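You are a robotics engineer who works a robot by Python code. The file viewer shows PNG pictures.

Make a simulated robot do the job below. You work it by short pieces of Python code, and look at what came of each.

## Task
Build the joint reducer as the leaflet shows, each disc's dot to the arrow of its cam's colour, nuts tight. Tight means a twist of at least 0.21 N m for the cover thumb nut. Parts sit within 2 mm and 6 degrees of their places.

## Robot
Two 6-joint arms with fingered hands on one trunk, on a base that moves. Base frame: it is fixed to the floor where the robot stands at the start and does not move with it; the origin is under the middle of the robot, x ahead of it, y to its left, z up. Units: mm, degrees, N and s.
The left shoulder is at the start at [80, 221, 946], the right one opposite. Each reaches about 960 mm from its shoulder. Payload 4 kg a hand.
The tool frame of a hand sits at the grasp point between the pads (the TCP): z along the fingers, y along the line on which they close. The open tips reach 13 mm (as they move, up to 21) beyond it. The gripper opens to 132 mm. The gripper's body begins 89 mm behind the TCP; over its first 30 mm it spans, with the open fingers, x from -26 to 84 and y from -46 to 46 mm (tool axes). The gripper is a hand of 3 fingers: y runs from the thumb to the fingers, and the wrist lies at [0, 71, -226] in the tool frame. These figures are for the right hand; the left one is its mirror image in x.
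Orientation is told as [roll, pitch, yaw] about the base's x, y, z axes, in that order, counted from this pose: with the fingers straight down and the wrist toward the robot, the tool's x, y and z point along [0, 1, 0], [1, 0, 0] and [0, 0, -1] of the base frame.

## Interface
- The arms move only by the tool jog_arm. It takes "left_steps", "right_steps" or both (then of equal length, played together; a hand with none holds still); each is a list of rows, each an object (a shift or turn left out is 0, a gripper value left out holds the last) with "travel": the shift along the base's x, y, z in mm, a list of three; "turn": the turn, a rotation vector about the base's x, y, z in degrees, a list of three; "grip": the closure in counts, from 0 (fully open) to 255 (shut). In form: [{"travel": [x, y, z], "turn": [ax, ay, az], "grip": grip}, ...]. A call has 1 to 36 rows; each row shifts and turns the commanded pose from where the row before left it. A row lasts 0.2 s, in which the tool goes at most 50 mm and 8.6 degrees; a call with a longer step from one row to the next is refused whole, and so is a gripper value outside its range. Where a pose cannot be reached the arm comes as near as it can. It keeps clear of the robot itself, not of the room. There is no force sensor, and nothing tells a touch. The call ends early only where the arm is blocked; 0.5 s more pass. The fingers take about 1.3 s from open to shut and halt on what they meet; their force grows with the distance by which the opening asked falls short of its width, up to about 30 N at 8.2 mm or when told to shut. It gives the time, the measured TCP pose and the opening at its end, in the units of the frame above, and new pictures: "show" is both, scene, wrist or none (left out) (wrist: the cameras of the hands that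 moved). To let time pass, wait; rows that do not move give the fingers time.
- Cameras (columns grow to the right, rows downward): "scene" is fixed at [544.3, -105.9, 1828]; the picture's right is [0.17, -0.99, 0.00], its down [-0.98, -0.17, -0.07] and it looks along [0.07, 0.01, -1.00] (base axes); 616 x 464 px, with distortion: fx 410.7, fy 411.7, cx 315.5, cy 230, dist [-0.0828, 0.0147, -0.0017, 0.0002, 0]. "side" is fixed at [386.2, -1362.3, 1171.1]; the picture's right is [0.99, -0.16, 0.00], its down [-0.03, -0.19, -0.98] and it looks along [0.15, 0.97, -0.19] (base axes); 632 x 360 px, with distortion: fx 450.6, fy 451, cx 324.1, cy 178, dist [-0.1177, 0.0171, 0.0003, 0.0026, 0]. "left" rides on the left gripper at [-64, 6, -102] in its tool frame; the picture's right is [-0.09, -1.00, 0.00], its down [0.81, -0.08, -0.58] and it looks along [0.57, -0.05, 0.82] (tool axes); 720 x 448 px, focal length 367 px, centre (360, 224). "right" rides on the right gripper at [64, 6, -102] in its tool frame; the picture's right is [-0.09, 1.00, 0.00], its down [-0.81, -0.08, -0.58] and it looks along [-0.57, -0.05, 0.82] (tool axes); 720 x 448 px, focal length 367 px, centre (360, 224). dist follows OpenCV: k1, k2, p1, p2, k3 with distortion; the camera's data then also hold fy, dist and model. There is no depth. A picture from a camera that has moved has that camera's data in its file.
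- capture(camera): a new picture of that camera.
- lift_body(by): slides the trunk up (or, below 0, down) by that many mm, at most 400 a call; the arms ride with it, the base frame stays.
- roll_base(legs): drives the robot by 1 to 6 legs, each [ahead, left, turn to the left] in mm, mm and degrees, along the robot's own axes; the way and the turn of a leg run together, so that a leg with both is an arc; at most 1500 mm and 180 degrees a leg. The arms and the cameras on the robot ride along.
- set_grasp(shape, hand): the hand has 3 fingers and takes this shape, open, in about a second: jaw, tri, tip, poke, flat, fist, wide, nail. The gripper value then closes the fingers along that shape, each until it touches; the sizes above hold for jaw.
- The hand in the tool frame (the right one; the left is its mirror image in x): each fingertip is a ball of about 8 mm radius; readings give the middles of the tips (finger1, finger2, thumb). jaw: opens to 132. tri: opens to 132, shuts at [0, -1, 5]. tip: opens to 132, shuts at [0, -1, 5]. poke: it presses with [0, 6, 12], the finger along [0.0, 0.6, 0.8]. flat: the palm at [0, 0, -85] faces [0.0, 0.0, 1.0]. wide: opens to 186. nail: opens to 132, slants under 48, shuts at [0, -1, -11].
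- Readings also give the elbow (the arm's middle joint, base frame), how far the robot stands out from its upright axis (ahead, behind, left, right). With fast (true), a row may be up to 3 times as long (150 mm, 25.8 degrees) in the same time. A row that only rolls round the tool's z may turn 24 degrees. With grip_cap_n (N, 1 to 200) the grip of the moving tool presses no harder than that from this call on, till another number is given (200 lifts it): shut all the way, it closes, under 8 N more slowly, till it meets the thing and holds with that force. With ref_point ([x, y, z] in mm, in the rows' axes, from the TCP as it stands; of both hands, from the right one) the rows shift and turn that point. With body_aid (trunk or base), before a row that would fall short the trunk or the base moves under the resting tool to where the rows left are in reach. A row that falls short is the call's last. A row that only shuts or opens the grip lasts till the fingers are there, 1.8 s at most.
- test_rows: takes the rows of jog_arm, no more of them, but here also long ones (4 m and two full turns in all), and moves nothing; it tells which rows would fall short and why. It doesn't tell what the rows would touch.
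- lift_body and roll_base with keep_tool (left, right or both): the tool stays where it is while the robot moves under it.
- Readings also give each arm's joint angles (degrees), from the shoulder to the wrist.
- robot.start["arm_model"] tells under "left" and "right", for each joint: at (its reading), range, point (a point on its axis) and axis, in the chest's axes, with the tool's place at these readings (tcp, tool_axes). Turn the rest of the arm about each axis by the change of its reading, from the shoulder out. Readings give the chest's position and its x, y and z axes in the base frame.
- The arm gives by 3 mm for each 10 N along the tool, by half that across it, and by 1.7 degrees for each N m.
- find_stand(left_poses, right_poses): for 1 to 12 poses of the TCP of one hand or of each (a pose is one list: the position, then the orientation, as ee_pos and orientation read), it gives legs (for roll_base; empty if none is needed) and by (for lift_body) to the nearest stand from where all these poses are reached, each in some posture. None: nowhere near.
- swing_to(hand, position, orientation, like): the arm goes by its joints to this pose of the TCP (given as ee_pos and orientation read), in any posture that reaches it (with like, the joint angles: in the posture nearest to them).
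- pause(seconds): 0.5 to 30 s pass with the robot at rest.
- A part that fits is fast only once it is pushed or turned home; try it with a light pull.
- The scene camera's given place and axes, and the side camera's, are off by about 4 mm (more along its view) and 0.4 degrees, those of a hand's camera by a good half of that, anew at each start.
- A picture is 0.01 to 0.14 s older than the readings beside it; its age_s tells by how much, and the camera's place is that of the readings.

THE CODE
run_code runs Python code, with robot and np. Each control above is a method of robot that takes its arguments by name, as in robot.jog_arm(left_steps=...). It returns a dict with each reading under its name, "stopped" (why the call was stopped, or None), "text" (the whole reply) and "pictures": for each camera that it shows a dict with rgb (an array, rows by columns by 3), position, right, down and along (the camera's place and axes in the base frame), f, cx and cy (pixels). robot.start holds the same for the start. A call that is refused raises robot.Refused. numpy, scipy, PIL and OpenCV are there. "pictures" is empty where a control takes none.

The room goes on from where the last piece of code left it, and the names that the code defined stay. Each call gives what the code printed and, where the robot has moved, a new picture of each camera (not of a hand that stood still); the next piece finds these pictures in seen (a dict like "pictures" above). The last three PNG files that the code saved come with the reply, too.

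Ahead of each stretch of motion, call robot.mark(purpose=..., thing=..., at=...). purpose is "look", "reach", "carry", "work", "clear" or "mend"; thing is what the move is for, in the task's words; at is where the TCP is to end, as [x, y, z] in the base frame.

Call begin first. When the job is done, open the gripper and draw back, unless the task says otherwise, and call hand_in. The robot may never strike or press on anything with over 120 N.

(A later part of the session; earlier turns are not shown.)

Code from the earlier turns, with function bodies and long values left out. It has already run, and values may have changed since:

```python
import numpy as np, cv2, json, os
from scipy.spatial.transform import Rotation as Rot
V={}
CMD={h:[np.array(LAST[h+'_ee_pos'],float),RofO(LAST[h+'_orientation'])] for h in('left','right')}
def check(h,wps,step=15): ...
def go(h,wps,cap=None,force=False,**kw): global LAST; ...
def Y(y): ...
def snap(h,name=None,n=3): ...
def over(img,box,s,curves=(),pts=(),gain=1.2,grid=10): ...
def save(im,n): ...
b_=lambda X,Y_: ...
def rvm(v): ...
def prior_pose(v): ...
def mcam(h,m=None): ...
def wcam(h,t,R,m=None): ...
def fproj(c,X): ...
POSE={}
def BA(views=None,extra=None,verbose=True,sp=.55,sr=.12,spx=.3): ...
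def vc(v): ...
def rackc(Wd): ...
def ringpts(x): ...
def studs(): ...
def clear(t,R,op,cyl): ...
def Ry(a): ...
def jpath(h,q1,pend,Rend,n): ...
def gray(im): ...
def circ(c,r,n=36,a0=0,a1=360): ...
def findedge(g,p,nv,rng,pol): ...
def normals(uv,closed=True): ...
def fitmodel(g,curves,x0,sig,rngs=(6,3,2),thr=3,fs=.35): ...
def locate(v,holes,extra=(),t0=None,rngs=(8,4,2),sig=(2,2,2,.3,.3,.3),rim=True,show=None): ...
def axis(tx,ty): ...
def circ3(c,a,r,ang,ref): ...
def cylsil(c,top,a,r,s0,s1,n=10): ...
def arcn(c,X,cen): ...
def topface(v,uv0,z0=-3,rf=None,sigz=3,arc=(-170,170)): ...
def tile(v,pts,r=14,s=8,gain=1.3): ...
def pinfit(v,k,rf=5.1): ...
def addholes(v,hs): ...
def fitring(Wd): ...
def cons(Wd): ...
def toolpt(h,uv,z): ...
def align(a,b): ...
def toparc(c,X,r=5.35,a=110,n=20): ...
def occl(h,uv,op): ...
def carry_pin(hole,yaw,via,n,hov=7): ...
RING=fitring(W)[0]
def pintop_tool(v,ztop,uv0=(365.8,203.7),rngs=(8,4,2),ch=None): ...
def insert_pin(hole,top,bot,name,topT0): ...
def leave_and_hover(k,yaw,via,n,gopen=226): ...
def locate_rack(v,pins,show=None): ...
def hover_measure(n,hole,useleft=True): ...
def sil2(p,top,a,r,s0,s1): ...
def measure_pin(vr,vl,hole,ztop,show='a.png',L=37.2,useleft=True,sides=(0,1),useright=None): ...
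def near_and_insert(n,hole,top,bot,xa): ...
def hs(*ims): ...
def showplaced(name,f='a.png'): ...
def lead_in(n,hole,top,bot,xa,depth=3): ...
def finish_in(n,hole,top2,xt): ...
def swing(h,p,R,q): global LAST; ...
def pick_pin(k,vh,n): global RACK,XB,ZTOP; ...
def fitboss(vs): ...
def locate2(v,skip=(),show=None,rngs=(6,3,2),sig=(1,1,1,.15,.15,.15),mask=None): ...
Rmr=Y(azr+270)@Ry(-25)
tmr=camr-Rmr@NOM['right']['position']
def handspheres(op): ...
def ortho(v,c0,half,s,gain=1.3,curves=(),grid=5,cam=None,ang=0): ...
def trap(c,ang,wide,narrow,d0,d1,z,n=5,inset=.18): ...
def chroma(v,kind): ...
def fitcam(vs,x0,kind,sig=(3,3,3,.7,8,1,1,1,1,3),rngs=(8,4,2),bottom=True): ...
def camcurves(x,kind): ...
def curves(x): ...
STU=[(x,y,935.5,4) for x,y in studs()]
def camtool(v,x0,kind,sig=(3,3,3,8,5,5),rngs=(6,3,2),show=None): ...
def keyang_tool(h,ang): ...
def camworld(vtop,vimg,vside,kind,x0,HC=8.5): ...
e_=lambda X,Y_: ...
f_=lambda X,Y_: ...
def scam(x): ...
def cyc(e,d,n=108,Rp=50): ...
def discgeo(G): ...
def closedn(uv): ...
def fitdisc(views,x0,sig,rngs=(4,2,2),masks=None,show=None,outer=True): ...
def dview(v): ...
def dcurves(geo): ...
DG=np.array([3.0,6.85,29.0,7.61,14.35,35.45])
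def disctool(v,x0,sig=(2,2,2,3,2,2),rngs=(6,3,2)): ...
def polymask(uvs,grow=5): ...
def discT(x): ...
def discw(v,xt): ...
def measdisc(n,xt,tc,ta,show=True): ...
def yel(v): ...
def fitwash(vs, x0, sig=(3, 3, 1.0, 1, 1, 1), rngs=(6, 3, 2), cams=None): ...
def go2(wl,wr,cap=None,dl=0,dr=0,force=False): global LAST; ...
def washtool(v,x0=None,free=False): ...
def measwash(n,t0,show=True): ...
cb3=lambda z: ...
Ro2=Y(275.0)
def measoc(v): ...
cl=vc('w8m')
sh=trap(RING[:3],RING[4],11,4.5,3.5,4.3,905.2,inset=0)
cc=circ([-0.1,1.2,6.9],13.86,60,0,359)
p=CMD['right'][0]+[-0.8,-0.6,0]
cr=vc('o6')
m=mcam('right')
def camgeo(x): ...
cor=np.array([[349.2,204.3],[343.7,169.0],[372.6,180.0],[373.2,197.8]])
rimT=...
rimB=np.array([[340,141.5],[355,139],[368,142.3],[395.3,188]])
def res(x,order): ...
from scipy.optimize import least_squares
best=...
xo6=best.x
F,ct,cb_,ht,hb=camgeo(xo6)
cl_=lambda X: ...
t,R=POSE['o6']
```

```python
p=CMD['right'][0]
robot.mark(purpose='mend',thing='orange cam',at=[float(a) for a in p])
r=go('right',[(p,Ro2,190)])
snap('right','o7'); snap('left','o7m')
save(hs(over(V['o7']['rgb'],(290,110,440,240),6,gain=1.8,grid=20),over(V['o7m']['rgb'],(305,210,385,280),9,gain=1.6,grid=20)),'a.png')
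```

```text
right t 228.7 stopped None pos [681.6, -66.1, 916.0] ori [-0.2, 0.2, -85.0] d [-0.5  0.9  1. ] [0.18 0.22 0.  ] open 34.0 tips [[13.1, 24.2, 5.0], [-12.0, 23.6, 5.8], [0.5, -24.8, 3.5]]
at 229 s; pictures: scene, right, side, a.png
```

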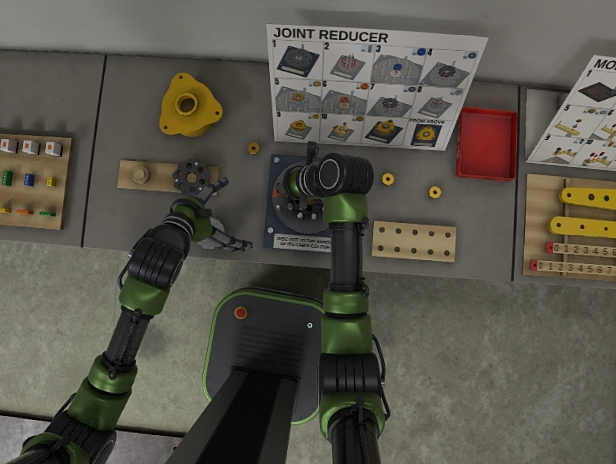

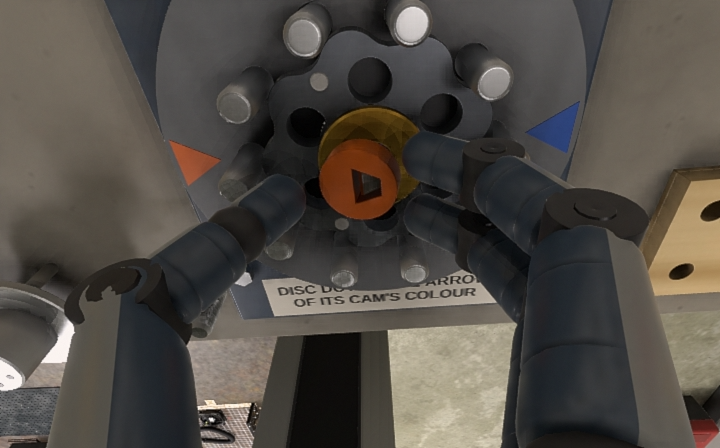

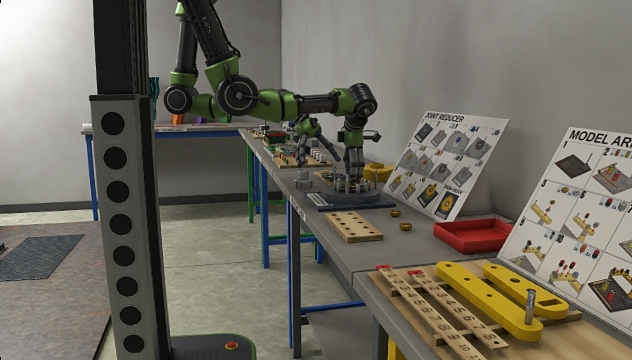

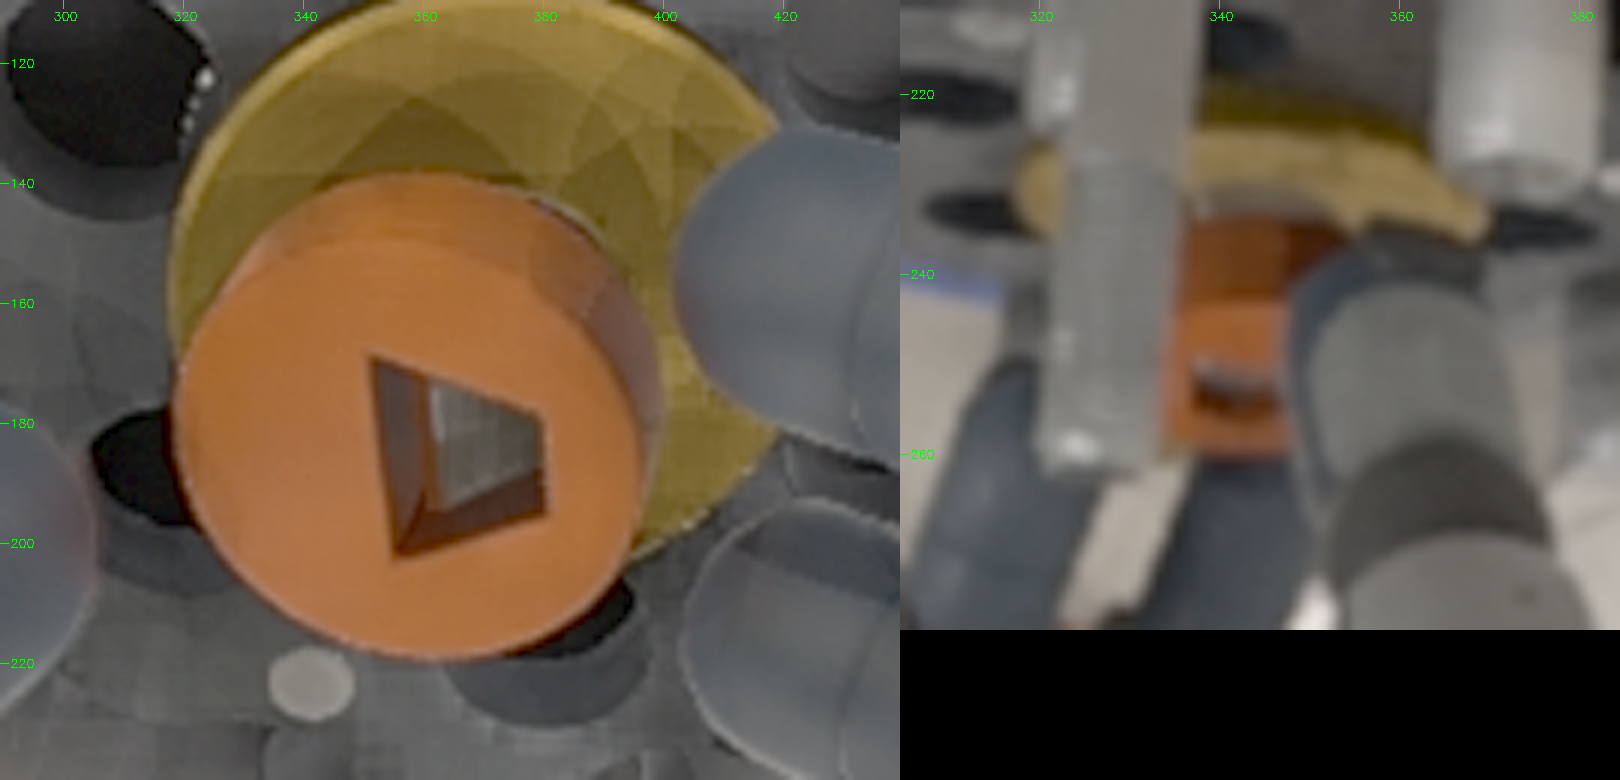

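```python
yh=Ro2[:,1]; bias=np.array([-0.4,-0.6,0.6])
q=np.r_[RING[:2]-11.5*yh[:2],927.5]-bias; p=CMD['right'][0]; print(p,q)
robot.mark(purpose='mend',thing='orange cam',at=[float(a) for a in q-[0,0,8]])
r=go('right',[(p+[0,0,13],Ro2,190,8),(q,Ro2,215,5),(q,Ro2,215),(q-[0,0,8],Ro2,215,2)],ease=False)
snap('right','o8'); snap('left','o8m')
save(hs(over(V['o8']['rgb'],(290,110,440,240),6,gain=1.8,grid=20),over(V['o8m']['rgb'],(305,210,385,280),9,gain=1.6,grid=20)),'a.png')
```

```text
[682.05855433 -66.95262728 915.        ] [681.64558767 -59.82634304 926.9       ]
right t 231.6 stopped None pos [679.6, -59.8, 919.8] ori [-0.2, 0.2, -85.0] d [-2.   0.   0.9] [0.18 0.22 0.  ] open 20.2 tips [[12.0, 18.2, 5.4], [-12.1, 18.6, 5.8], [0.0, -19.1, 3.4]]
at 232 s; pictures: scene, right, side, a.png
```

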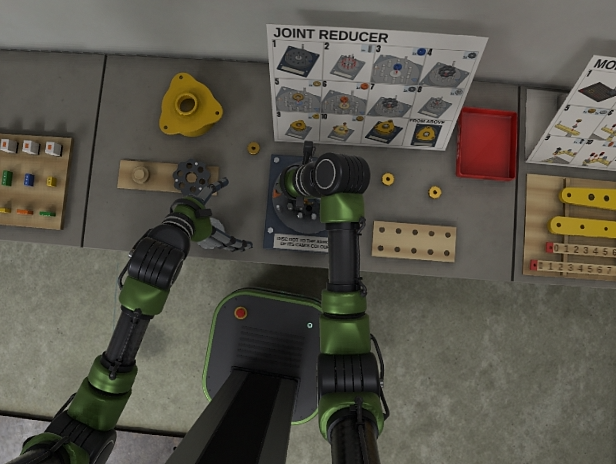

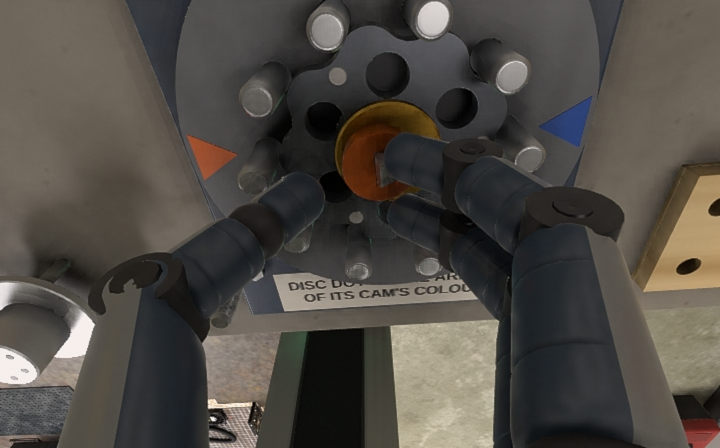

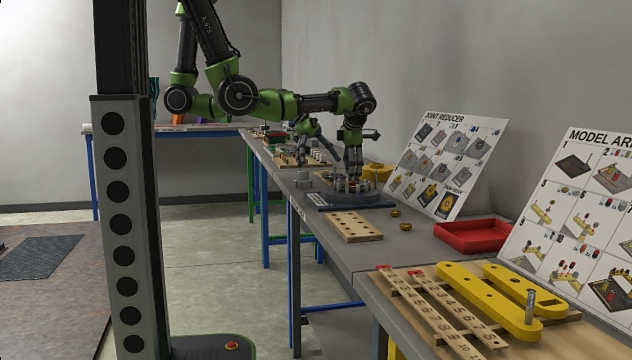

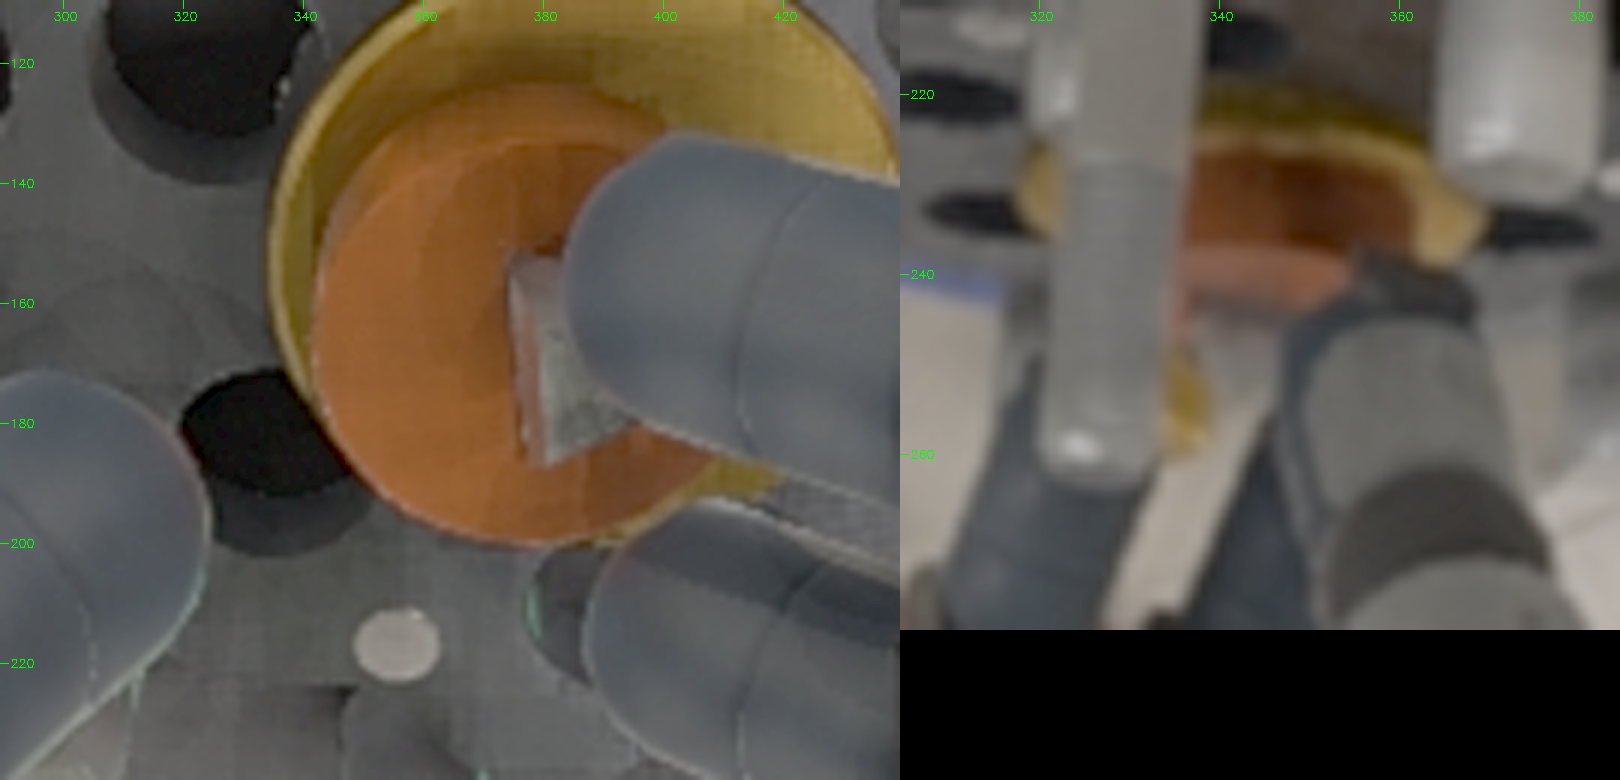

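```python
locate2('o8',sig=(1.5,1.5,1.5,.2,.2,.2)); cr=vc('o8')
co=RING[:2]+3*np.array([np.cos(np.radians(95.19)),np.sin(np.radians(95.19))]); print(co)
cs=[circ(np.r_[co,z],13.86,60,0,359) for z in (898.6,889.8)]
save(hs(over(V['o8']['rgb'],(320,100,440,220),6,[fproj(cr,c) for c in cs],gain=1.8,grid=20),over(V['o8m']['rgb'],(305,210,385,280),10,[fproj(cl,c) for c in cs],gain=1.6,grid=20)),'a.png')
print(DISC1)
for k in('d0','d1','d3','d4'): print(k,V[k]['cmd'][0].round(1),V[k]['rd']['left_ee_pos'])
```

```text
o8 dpose [ 0.64 -1.09 -0.04  0.41 -0.05 -0.08] {'n': 129, 'inl': 88} 0.22 vs cmd [-1.7  -1.55  0.1 ]
[681.97650242 -68.89488147]
[681.28779745 214.54801473 866.         110.46478427]
d0 [670.3 344.9 910.2] [669.1, 345.2, 913.8]
d1 [669.8 342.7 868.8] [667.9, 343.4, 870.4]
d3 [668.8 340.3 873.3] [667.1, 340.2, 874.5]
d4 [669.7 341.6 865.8] [667.1, 341.5, 866.4]
at 232 s; pictures: a.png
```

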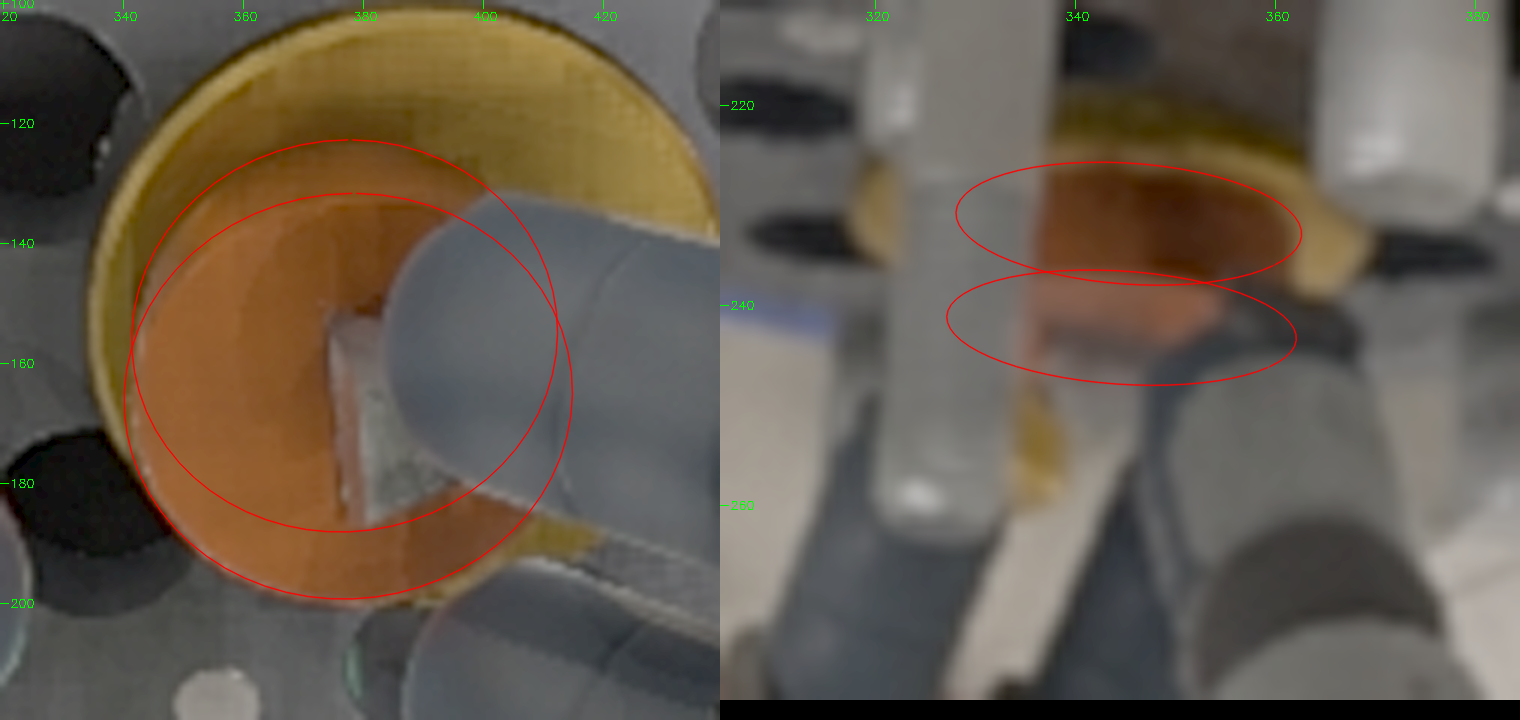

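```python
print([round(clear(np.r_[co,917],Y(215.2),op,STU),1) for op in (90,104,112)])
def slerp(Ra,Rb,k): return rvm(np.degrees(Rot.from_matrix(Rb@Ra.T).as_rotvec())*k)@Ra
pr,Rr=CMD['right']; pl,Rl=CMD['left']
Rd2=Y(230.5); tg=np.r_[DISC1[:2]-0.8*Rd2[:2,1],900.]-np.array([-1.3,0.3,0]); print(tg)
wr=[(pr+[0,0,42],Rr,None,25),(pr+[20,-50,58],slerp(Rr,Rmr,.35),150),(np.array(tmr),Rmr,0)]
wl=[(pl+[35,65,8],slerp(Rl,Rd2,.55),48),(np.r_[tg[:2],925],Rd2,48),(tg,Rd2,48,18)]
print(check('left',wl),check('right',wr))
robot.mark(purpose='reach',thing='second disc',at=[float(a) for a in tg])
r=go2(wl,wr)
snap('left','e0'); POSE['e0']=prior_pose(V['e0']); print(POSE['e0'][0])
x,geo=fitdisc([dview('e0')],np.r_[DISC1[:2],865.2,110.5,0,0,DG],[3,3,3,3,.5,.5]+[.001]*6,(8,4,2)); E0=x.copy()
save(over(V['e0']['rgb'],(190,20,540,290),3,[fproj(vc('e0'),c) for c in dcurves(geo)],gain=1.5,grid=20),'a.png')
t,R=POSE['e0']; print('in tool',R.T@(x[:3]-t))
```

```text
[np.float64(13.4), np.float64(12.5), np.float64(12.4)]
[683.09666003 214.8653144  900.        ]
(np.float64(36.2), np.float64(0.0), array([  -8.,    7.,   87.,  -35.,  -73., -117.])) (np.float64(20.3), np.float64(0.0), array([ 10.,  20.,  73.,  41., -72., 150.]))
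left t 234.7 stopped None pos [681.5, 214.8, 902.9] ori [-0.1, 0.1, -129.6] d [-1.6 -0.1  2.9] [ 0.14  0.01 -0.1 ] open 105.4 tips [[-12.5, 61.2, 4.8], [11.6, 60.8, 5.6], [-0.5, -62.0, 3.8]]
right t 234.7 stopped None pos [743.3, -198.2, 945.8] ori [-25.3, 0.0, -156.7] d [ 1.6 -0.8 -0.7] [0.28 0.12 0.1 ] open 130.0 tips [[11.9, 73.4, 4.6], [-11.6, 74.1, 4.4], [-0.4, -74.6, 4.2]]
[681.66531747 215.30155305 902.47234269]
disc [6.8027e+02 2.1469e+02 8.6557e+02 1.1027e+02 1.7000e-01 1.5000e-01
 3.0000e+00 6.8500e+00 2.9000e+01 7.6100e+00 1.4350e+01 3.5450e+01] 249 226 0.28
in tool [-0.63055153  1.4313008  36.89763796]
at 235 s; pictures: scene, right, left, side, a.png
```

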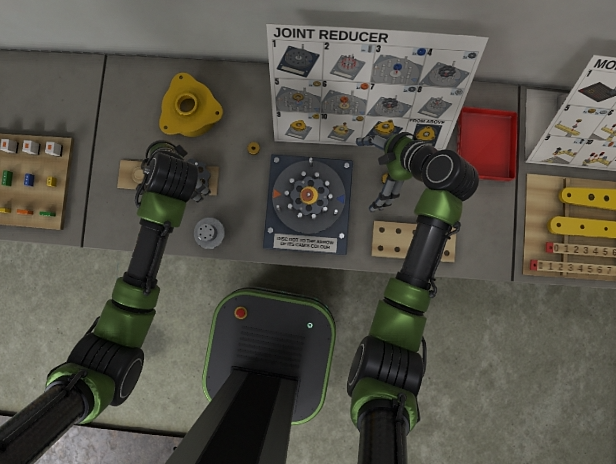

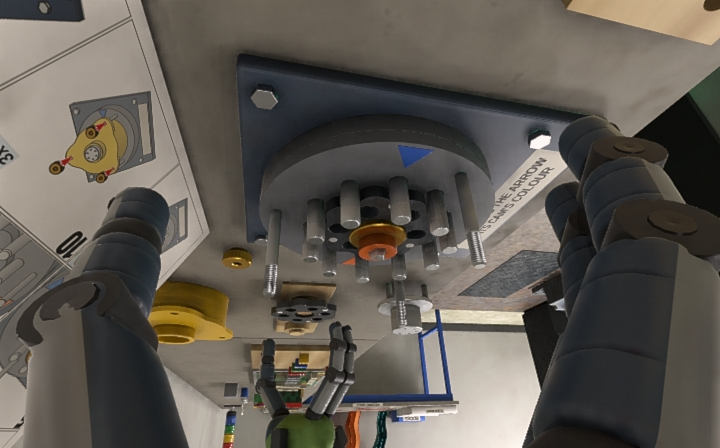

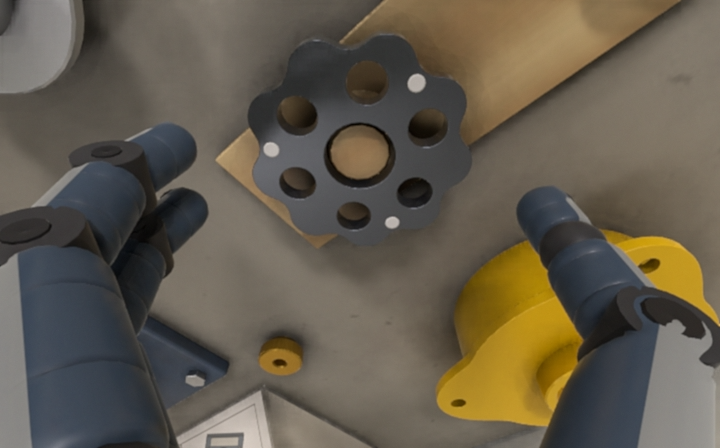

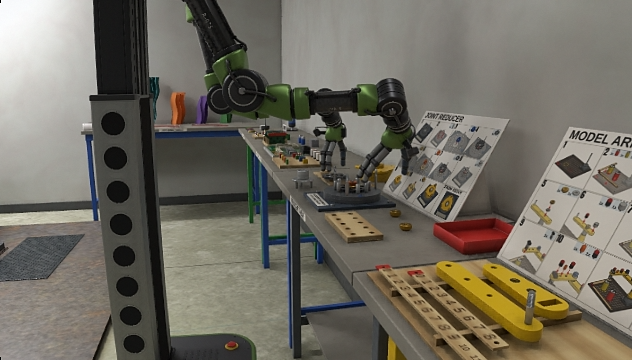

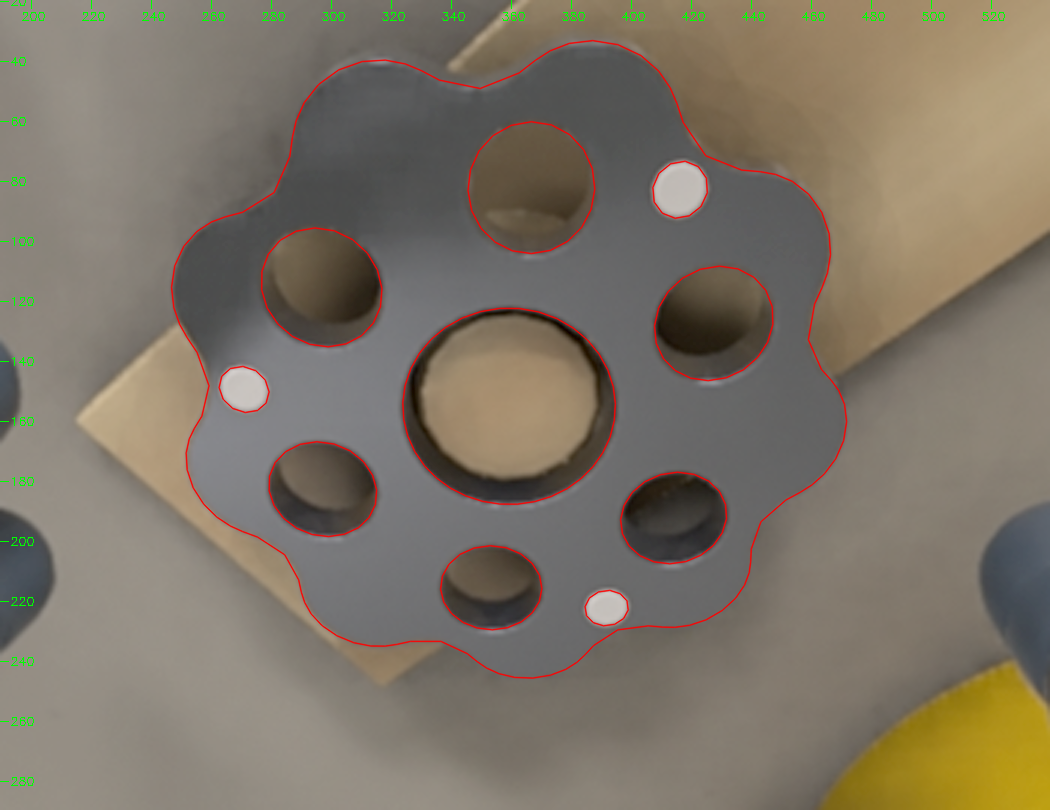

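```python
p=CMD['left'][0]+[-0.7,0,-35.0]
robot.mark(purpose='reach',thing='second disc',at=[float(a) for a in p])
r=go('left',[(p,Y(230.3),52,13)])
snap('left','e1')
xe,im=disctool('e1',np.r_[0,0.8,1.8,90,0,0,DG],sig=(2,2,2,3,1,1)); save(im,'a.png')
```

```text
left t 236.5 stopped None pos [680.0, 215.5, 865.9] ori [-0.1, 0.1, -129.6] d [-2.4  0.6  0.9] [0.14 0.01 0.1 ] open 103.5 tips [[-12.5, 61.2, 4.8], [11.9, 60.6, 5.1], [-0.3, -61.8, 3.9]]
disc [ 5.000e-01  5.000e-01  1.500e+00  9.013e+01 -1.000e-02 -7.000e-02
  3.000e+00  6.850e+00  2.900e+01  7.610e+00  1.435e+01  3.545e+01] 258 217 0.29
at 236 s; pictures: scene, left, side, a.png
```

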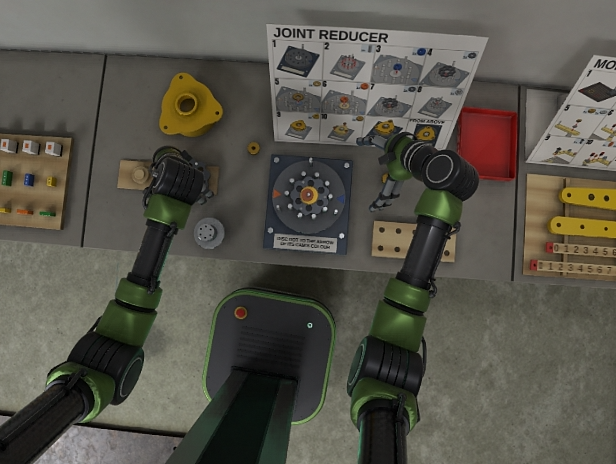

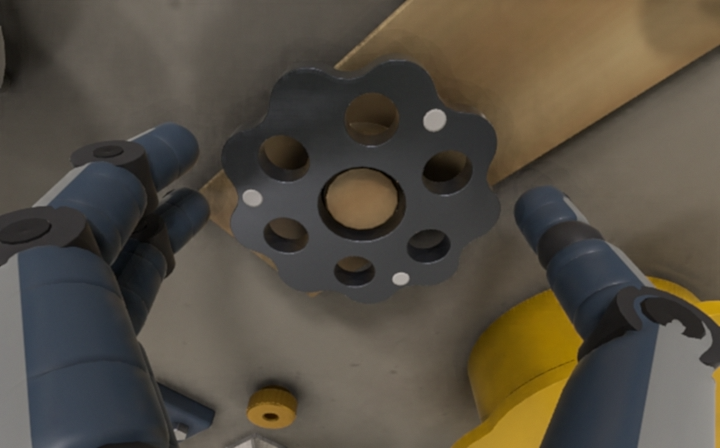

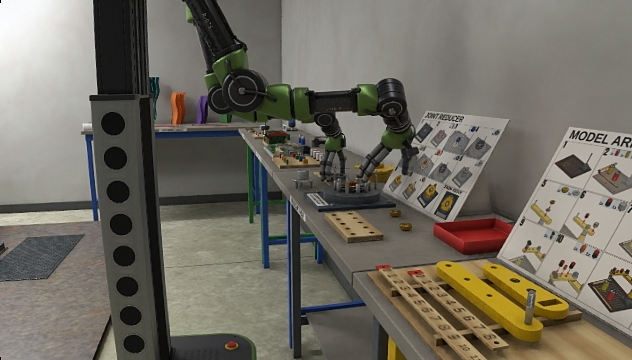

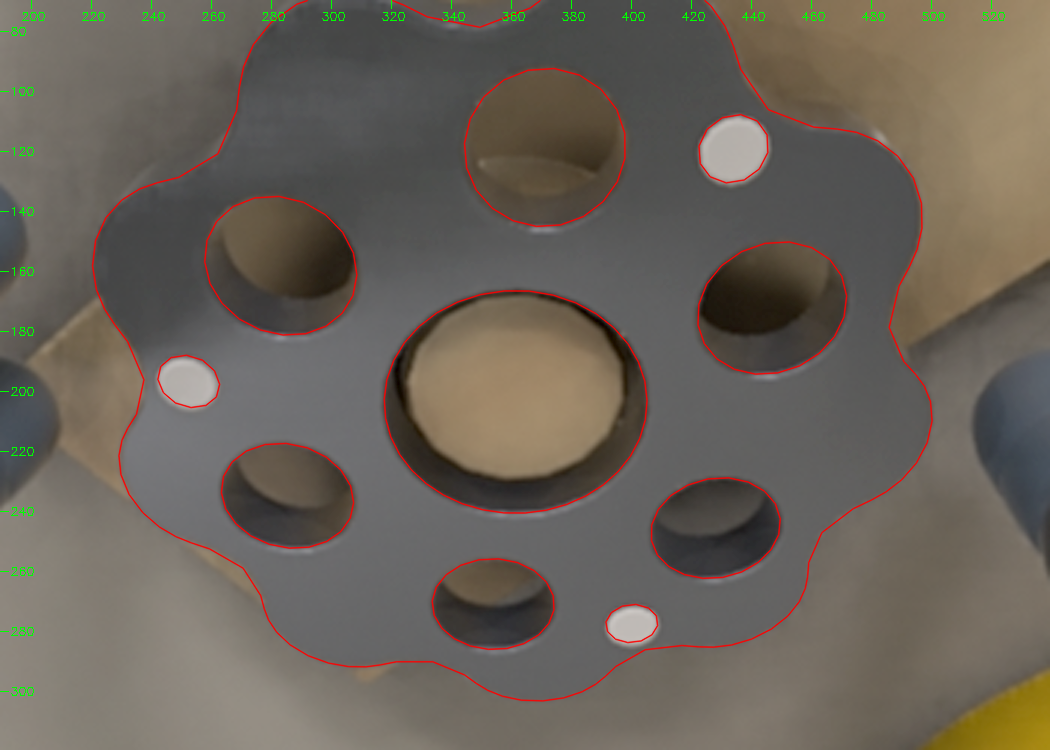

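```python
p=CMD['left'][0]
robot.mark(purpose='carry',thing='second disc',at=[float(a) for a in p+[0,0,14]])
r=go('left',[(p,None,255),(p+[0,0,14],None,255,5)],cap=12,ease=False)
snap('left','e2'); print(V['e2']['rd']['left_fingertips'],V['e2']['rd']['left_opening'])
xe,im=disctool('e2',xe); save(im,'a.png')
```

```text
left t 238.6 stopped None pos [680.9, 215.4, 881.3] ori [-0.1, 0.1, -129.6] d [-1.5  0.5  2.3] [0.14 0.01 0.1 ] open 84.4 tips [[-11.4, 49.8, 4.9], [12.3, 50.7, 4.1], [-0.4, -50.8, 4.1]]
[[-11.4, 49.8, 4.9], [12.3, 50.7, 4.1], [-0.4, -50.8, 4.1]] 84.4
disc [ 6.100e-01  1.260e+00  1.510e+00  9.059e+01  1.600e-01 -7.000e-02
  3.000e+00  6.850e+00  2.900e+01  7.610e+00  1.435e+01  3.545e+01] 225 175 0.3
at 239 s; pictures: scene, left, side, a.png
```

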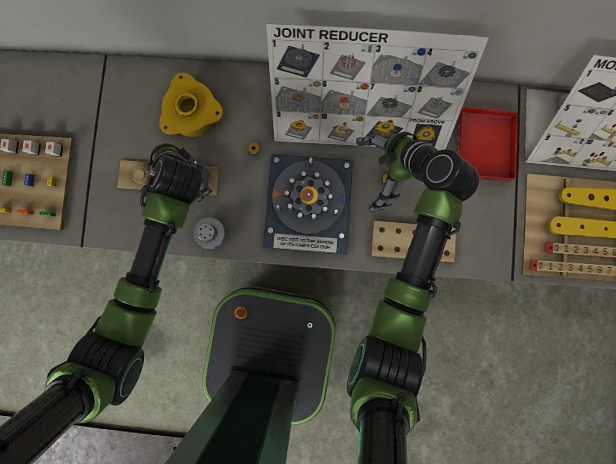

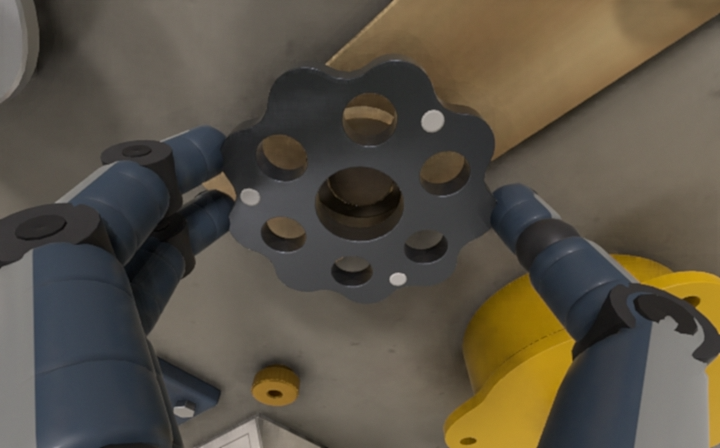

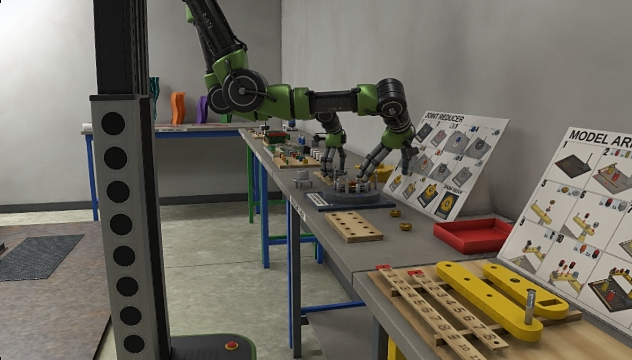

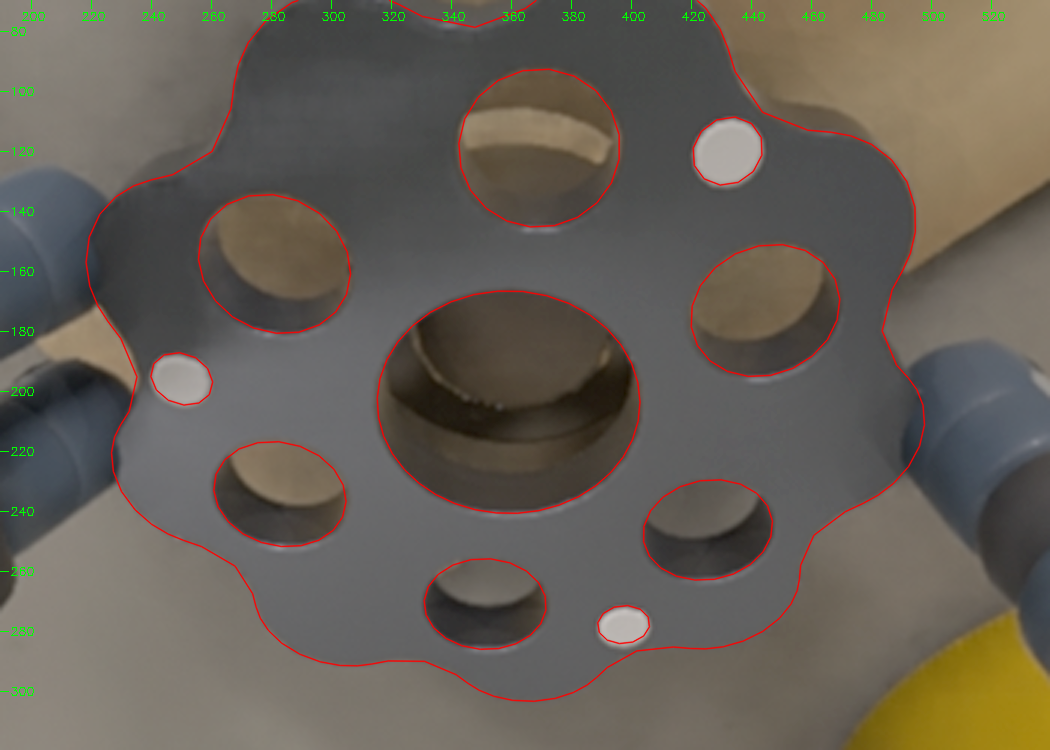

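```python
co2=co+[0,-0.2]; Rd=Y(215.8); off=Rd@xe[:3]
tg=np.r_[co2-off[:2],917.5]-np.array([-1.3,-0.5,0]); print(tg)
p0=CMD['left'][0]
wps=[(np.r_[p0[:2]+[0,-5],925],None,None,25),(np.r_[p0[:2]+[0,-50],962],Y(228),None,40),(np.r_[tg[:2]+[0,40],965],Y(217),None,45),(np.r_[tg[:2],955],Rd,None,30),(tg+[0,0,8],Rd,None,15),(tg,Rd,None,4)]
print(check('left',wps))
robot.mark(purpose='carry',thing='second disc',at=[float(a) for a in tg])
r=go('left',wps,cap=12)
xe,c,a=measdisc('e3',xe,co2,95.19)
```

```text
[683.94365864 -67.36170751 917.5       ]
(np.float64(28.1), np.float64(0.0), array([ -39.,   23.,   67.,  -39.,  -80., -102.]))
left t 242.6 stopped None pos [682.8, -65.5, 920.8] ori [-0.1, 0.0, -144.2] d [-1.1  1.9  3.3] [0.08 0.06 0.  ] open 84.2 tips [[-11.4, 49.8, 4.9], [12.3, 50.7, 4.1], [-0.4, -50.8, 4.1]]
disc [ 0.91  1.21  1.57 90.76  0.27 -0.4   3.    6.85 29.    7.61 14.35 35.45] 245 166 0.31
e3h dpose [ 0.66 -0.79 -0.35 -0.3  -0.01 -0.32] {'n': 54, 'inl': 47} 0.23 vs cmd [-1.04  0.45  3.04]
left view: centre [682.44 -68.36 918.96] err [0.47 0.73] angle err -0.41 [-0.     0.006 -1.   ] tcp [682.9  -66.91 920.54]
e3m dpose [-0.38  0.4  -0.23  0.02 -0.08  0.02] {'n': 159, 'inl': 111} 0.23 vs cmd [ 0.48 -0.72 -0.76]
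disc [ 6.8248e+02 -6.8310e+01  9.1859e+02 -1.4486e+02  1.1000e-01 -2.0000e-02
  3.0000e+00  6.8500e+00  2.9000e+01  7.6100e+00  1.4350e+01  3.5450e+01] 247 217 0.26
right view err [0.5  0.78] -0.05
at 243 s; pictures: scene, left, side, b.png, a.png
```

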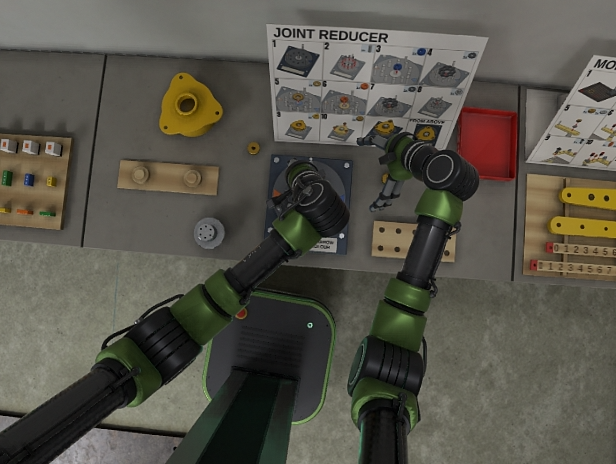

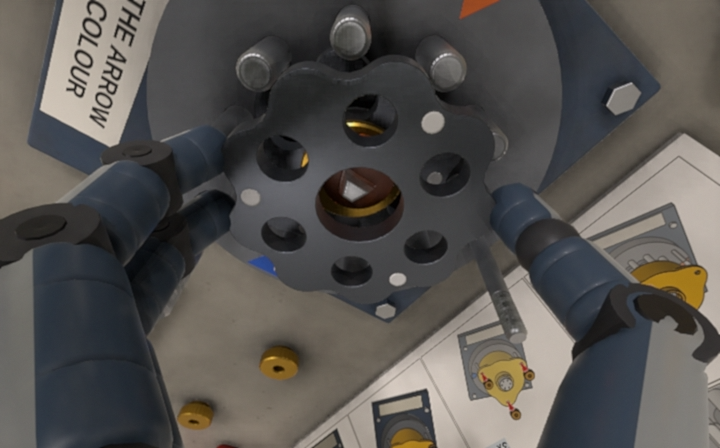

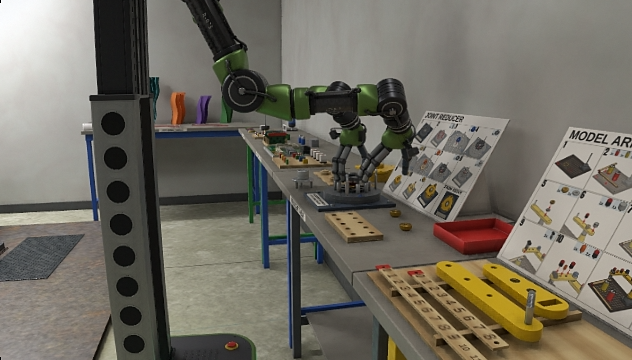

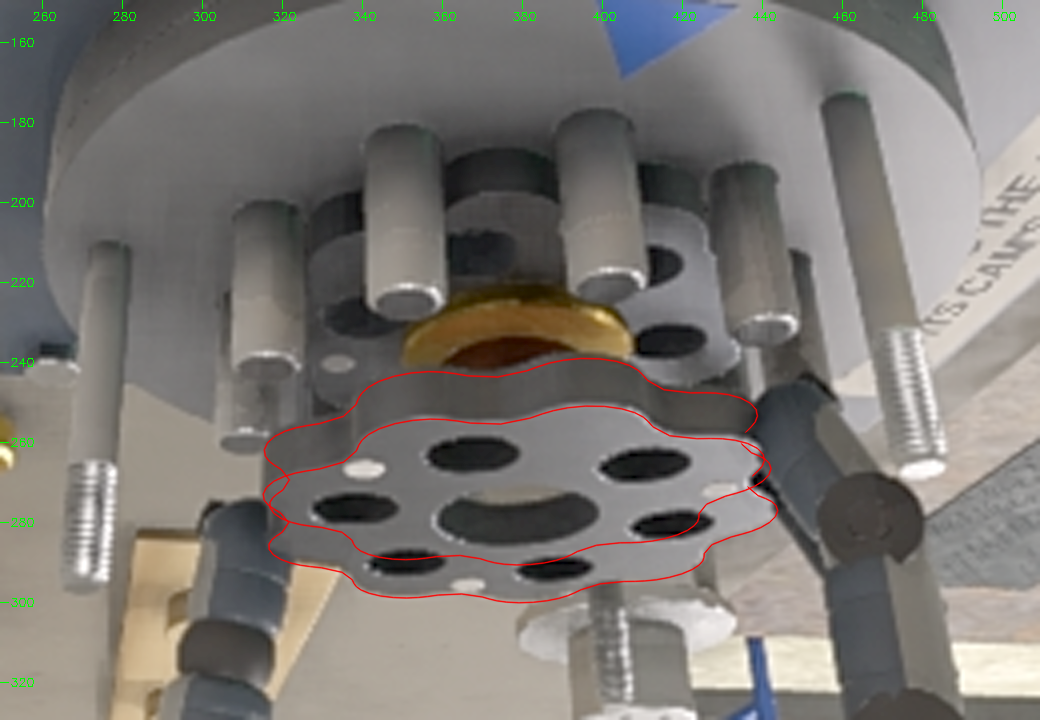

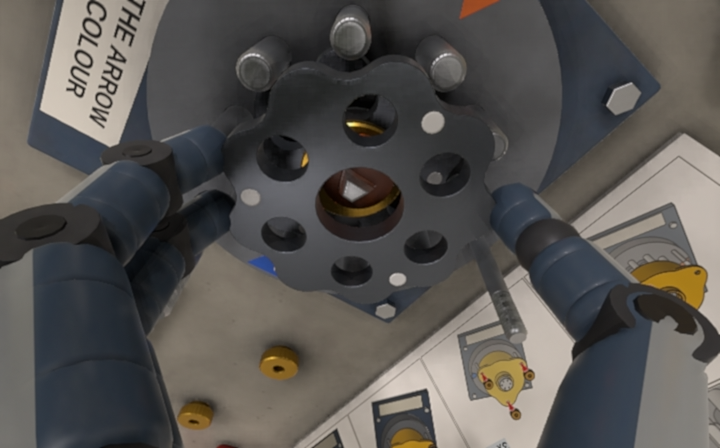

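```python
p=CMD['left'][0]+[-0.35,-0.55,-2.5]
r=go('left',[(p,Y(215.9),None,1.3)],cap=12)
xe,c,a=measdisc('e4',xe,co2,95.19,show=False)
```

```text
left t 243.3 stopped None pos [680.2, -66.4, 917.9] ori [-0.1, 0.0, -144.2] d [-3.4  1.5  2.9] [ 0.08  0.06 -0.1 ] open 84.2 tips [[-11.4, 49.8, 4.9], [12.3, 50.7, 4.1], [-0.4, -50.8, 4.1]]
disc [ 0.95  1.18  1.65 90.82  0.15 -0.37  3.    6.85 29.    7.61 14.35 35.45] 244 165 0.31
e4h dpose [ 1.55 -0.54  0.09 -0.04 -0.12  0.  ] {'n': 48, 'inl': 47} 0.16 vs cmd [-0.99  0.07  3.28]
left view: centre [682.21 -69.29 916.63] err [ 0.23 -0.2 ] angle err -0.18 [-0.     0.008 -1.   ] tcp [682.6  -67.84 918.28]
e4m dpose [-0.82  0.18 -0.54 -0.05 -0.12  0.  ] {'n': 158, 'inl': 108} 0.24 vs cmd [ 0.4  -0.64 -0.67]
disc [ 6.8244e+02 -6.9140e+01  9.1609e+02 -1.4480e+02  5.0000e-02 -3.0000e-02
  3.0000e+00  6.8500e+00  2.9000e+01  7.6100e+00  1.4350e+01  3.5450e+01] 252 231 0.27
right view err [ 0.47 -0.04] 0.01
at 243 s; pictures: scene, side
```

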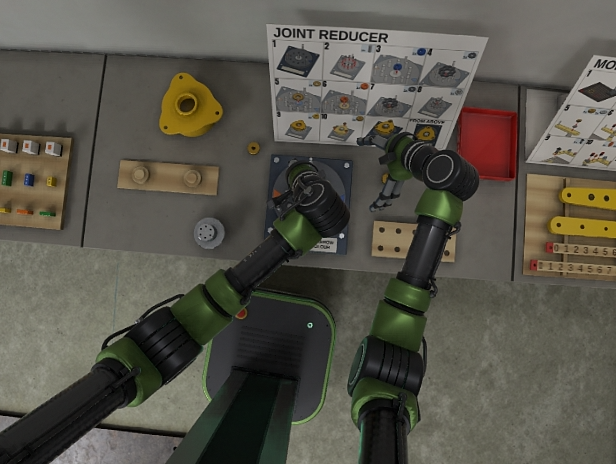

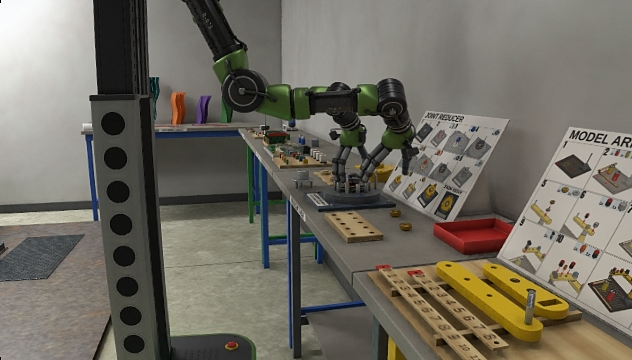

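```python
p=CMD['left'][0]
robot.mark(purpose='clear',thing='second disc',at=[float(a) for a in p])
r=go('left',[(p,None,60)])
snap('left','e5h'); snap('right','e5m'); save(V['e5h']['rgb'],'a.png'); save(over(V['e5m']['rgb'],(250,130,510,330),4,gain=1.5,grid=20),'b.png')
locate2('e5h'); locate2('e5m')
D1,geo=fitdisc([dview('e5h'),dview('e5m')],np.r_[co2,898.8,95.2,0,0,DG],[1,1,2,1,2,2]+[.001]*6,(4,2,2),outer=False)
```

```text
left t 244.4 stopped None pos [680.2, -66.7, 918.0] ori [-0.1, 0.0, -144.2] d [-3.4  1.2  3. ] [ 0.08  0.06 -0.1 ] open 99.6 tips [[-12.1, 57.4, 4.8], [11.8, 58.1, 5.2], [0.2, -59.4, 4.0]]
e5h dpose [ 1.75 -1.18  0.05  0.19 -0.01  0.24] {'n': 165, 'inl': 111} 0.26 vs cmd [-0.79 -0.84  3.35]
e5m dpose [-0.71  0.35 -0.53 -0.08 -0.13  0.01] {'n': 234, 'inl': 157} 0.24 vs cmd [ 0.41 -0.48 -0.61]
disc [682.29 -68.52 899.07  95.28  -1.16   3.28   3.     6.85  29.     7.61
  14.35  35.45] 175 62 0.3
at 244 s; pictures: scene, left, side, a.png, b.png
```

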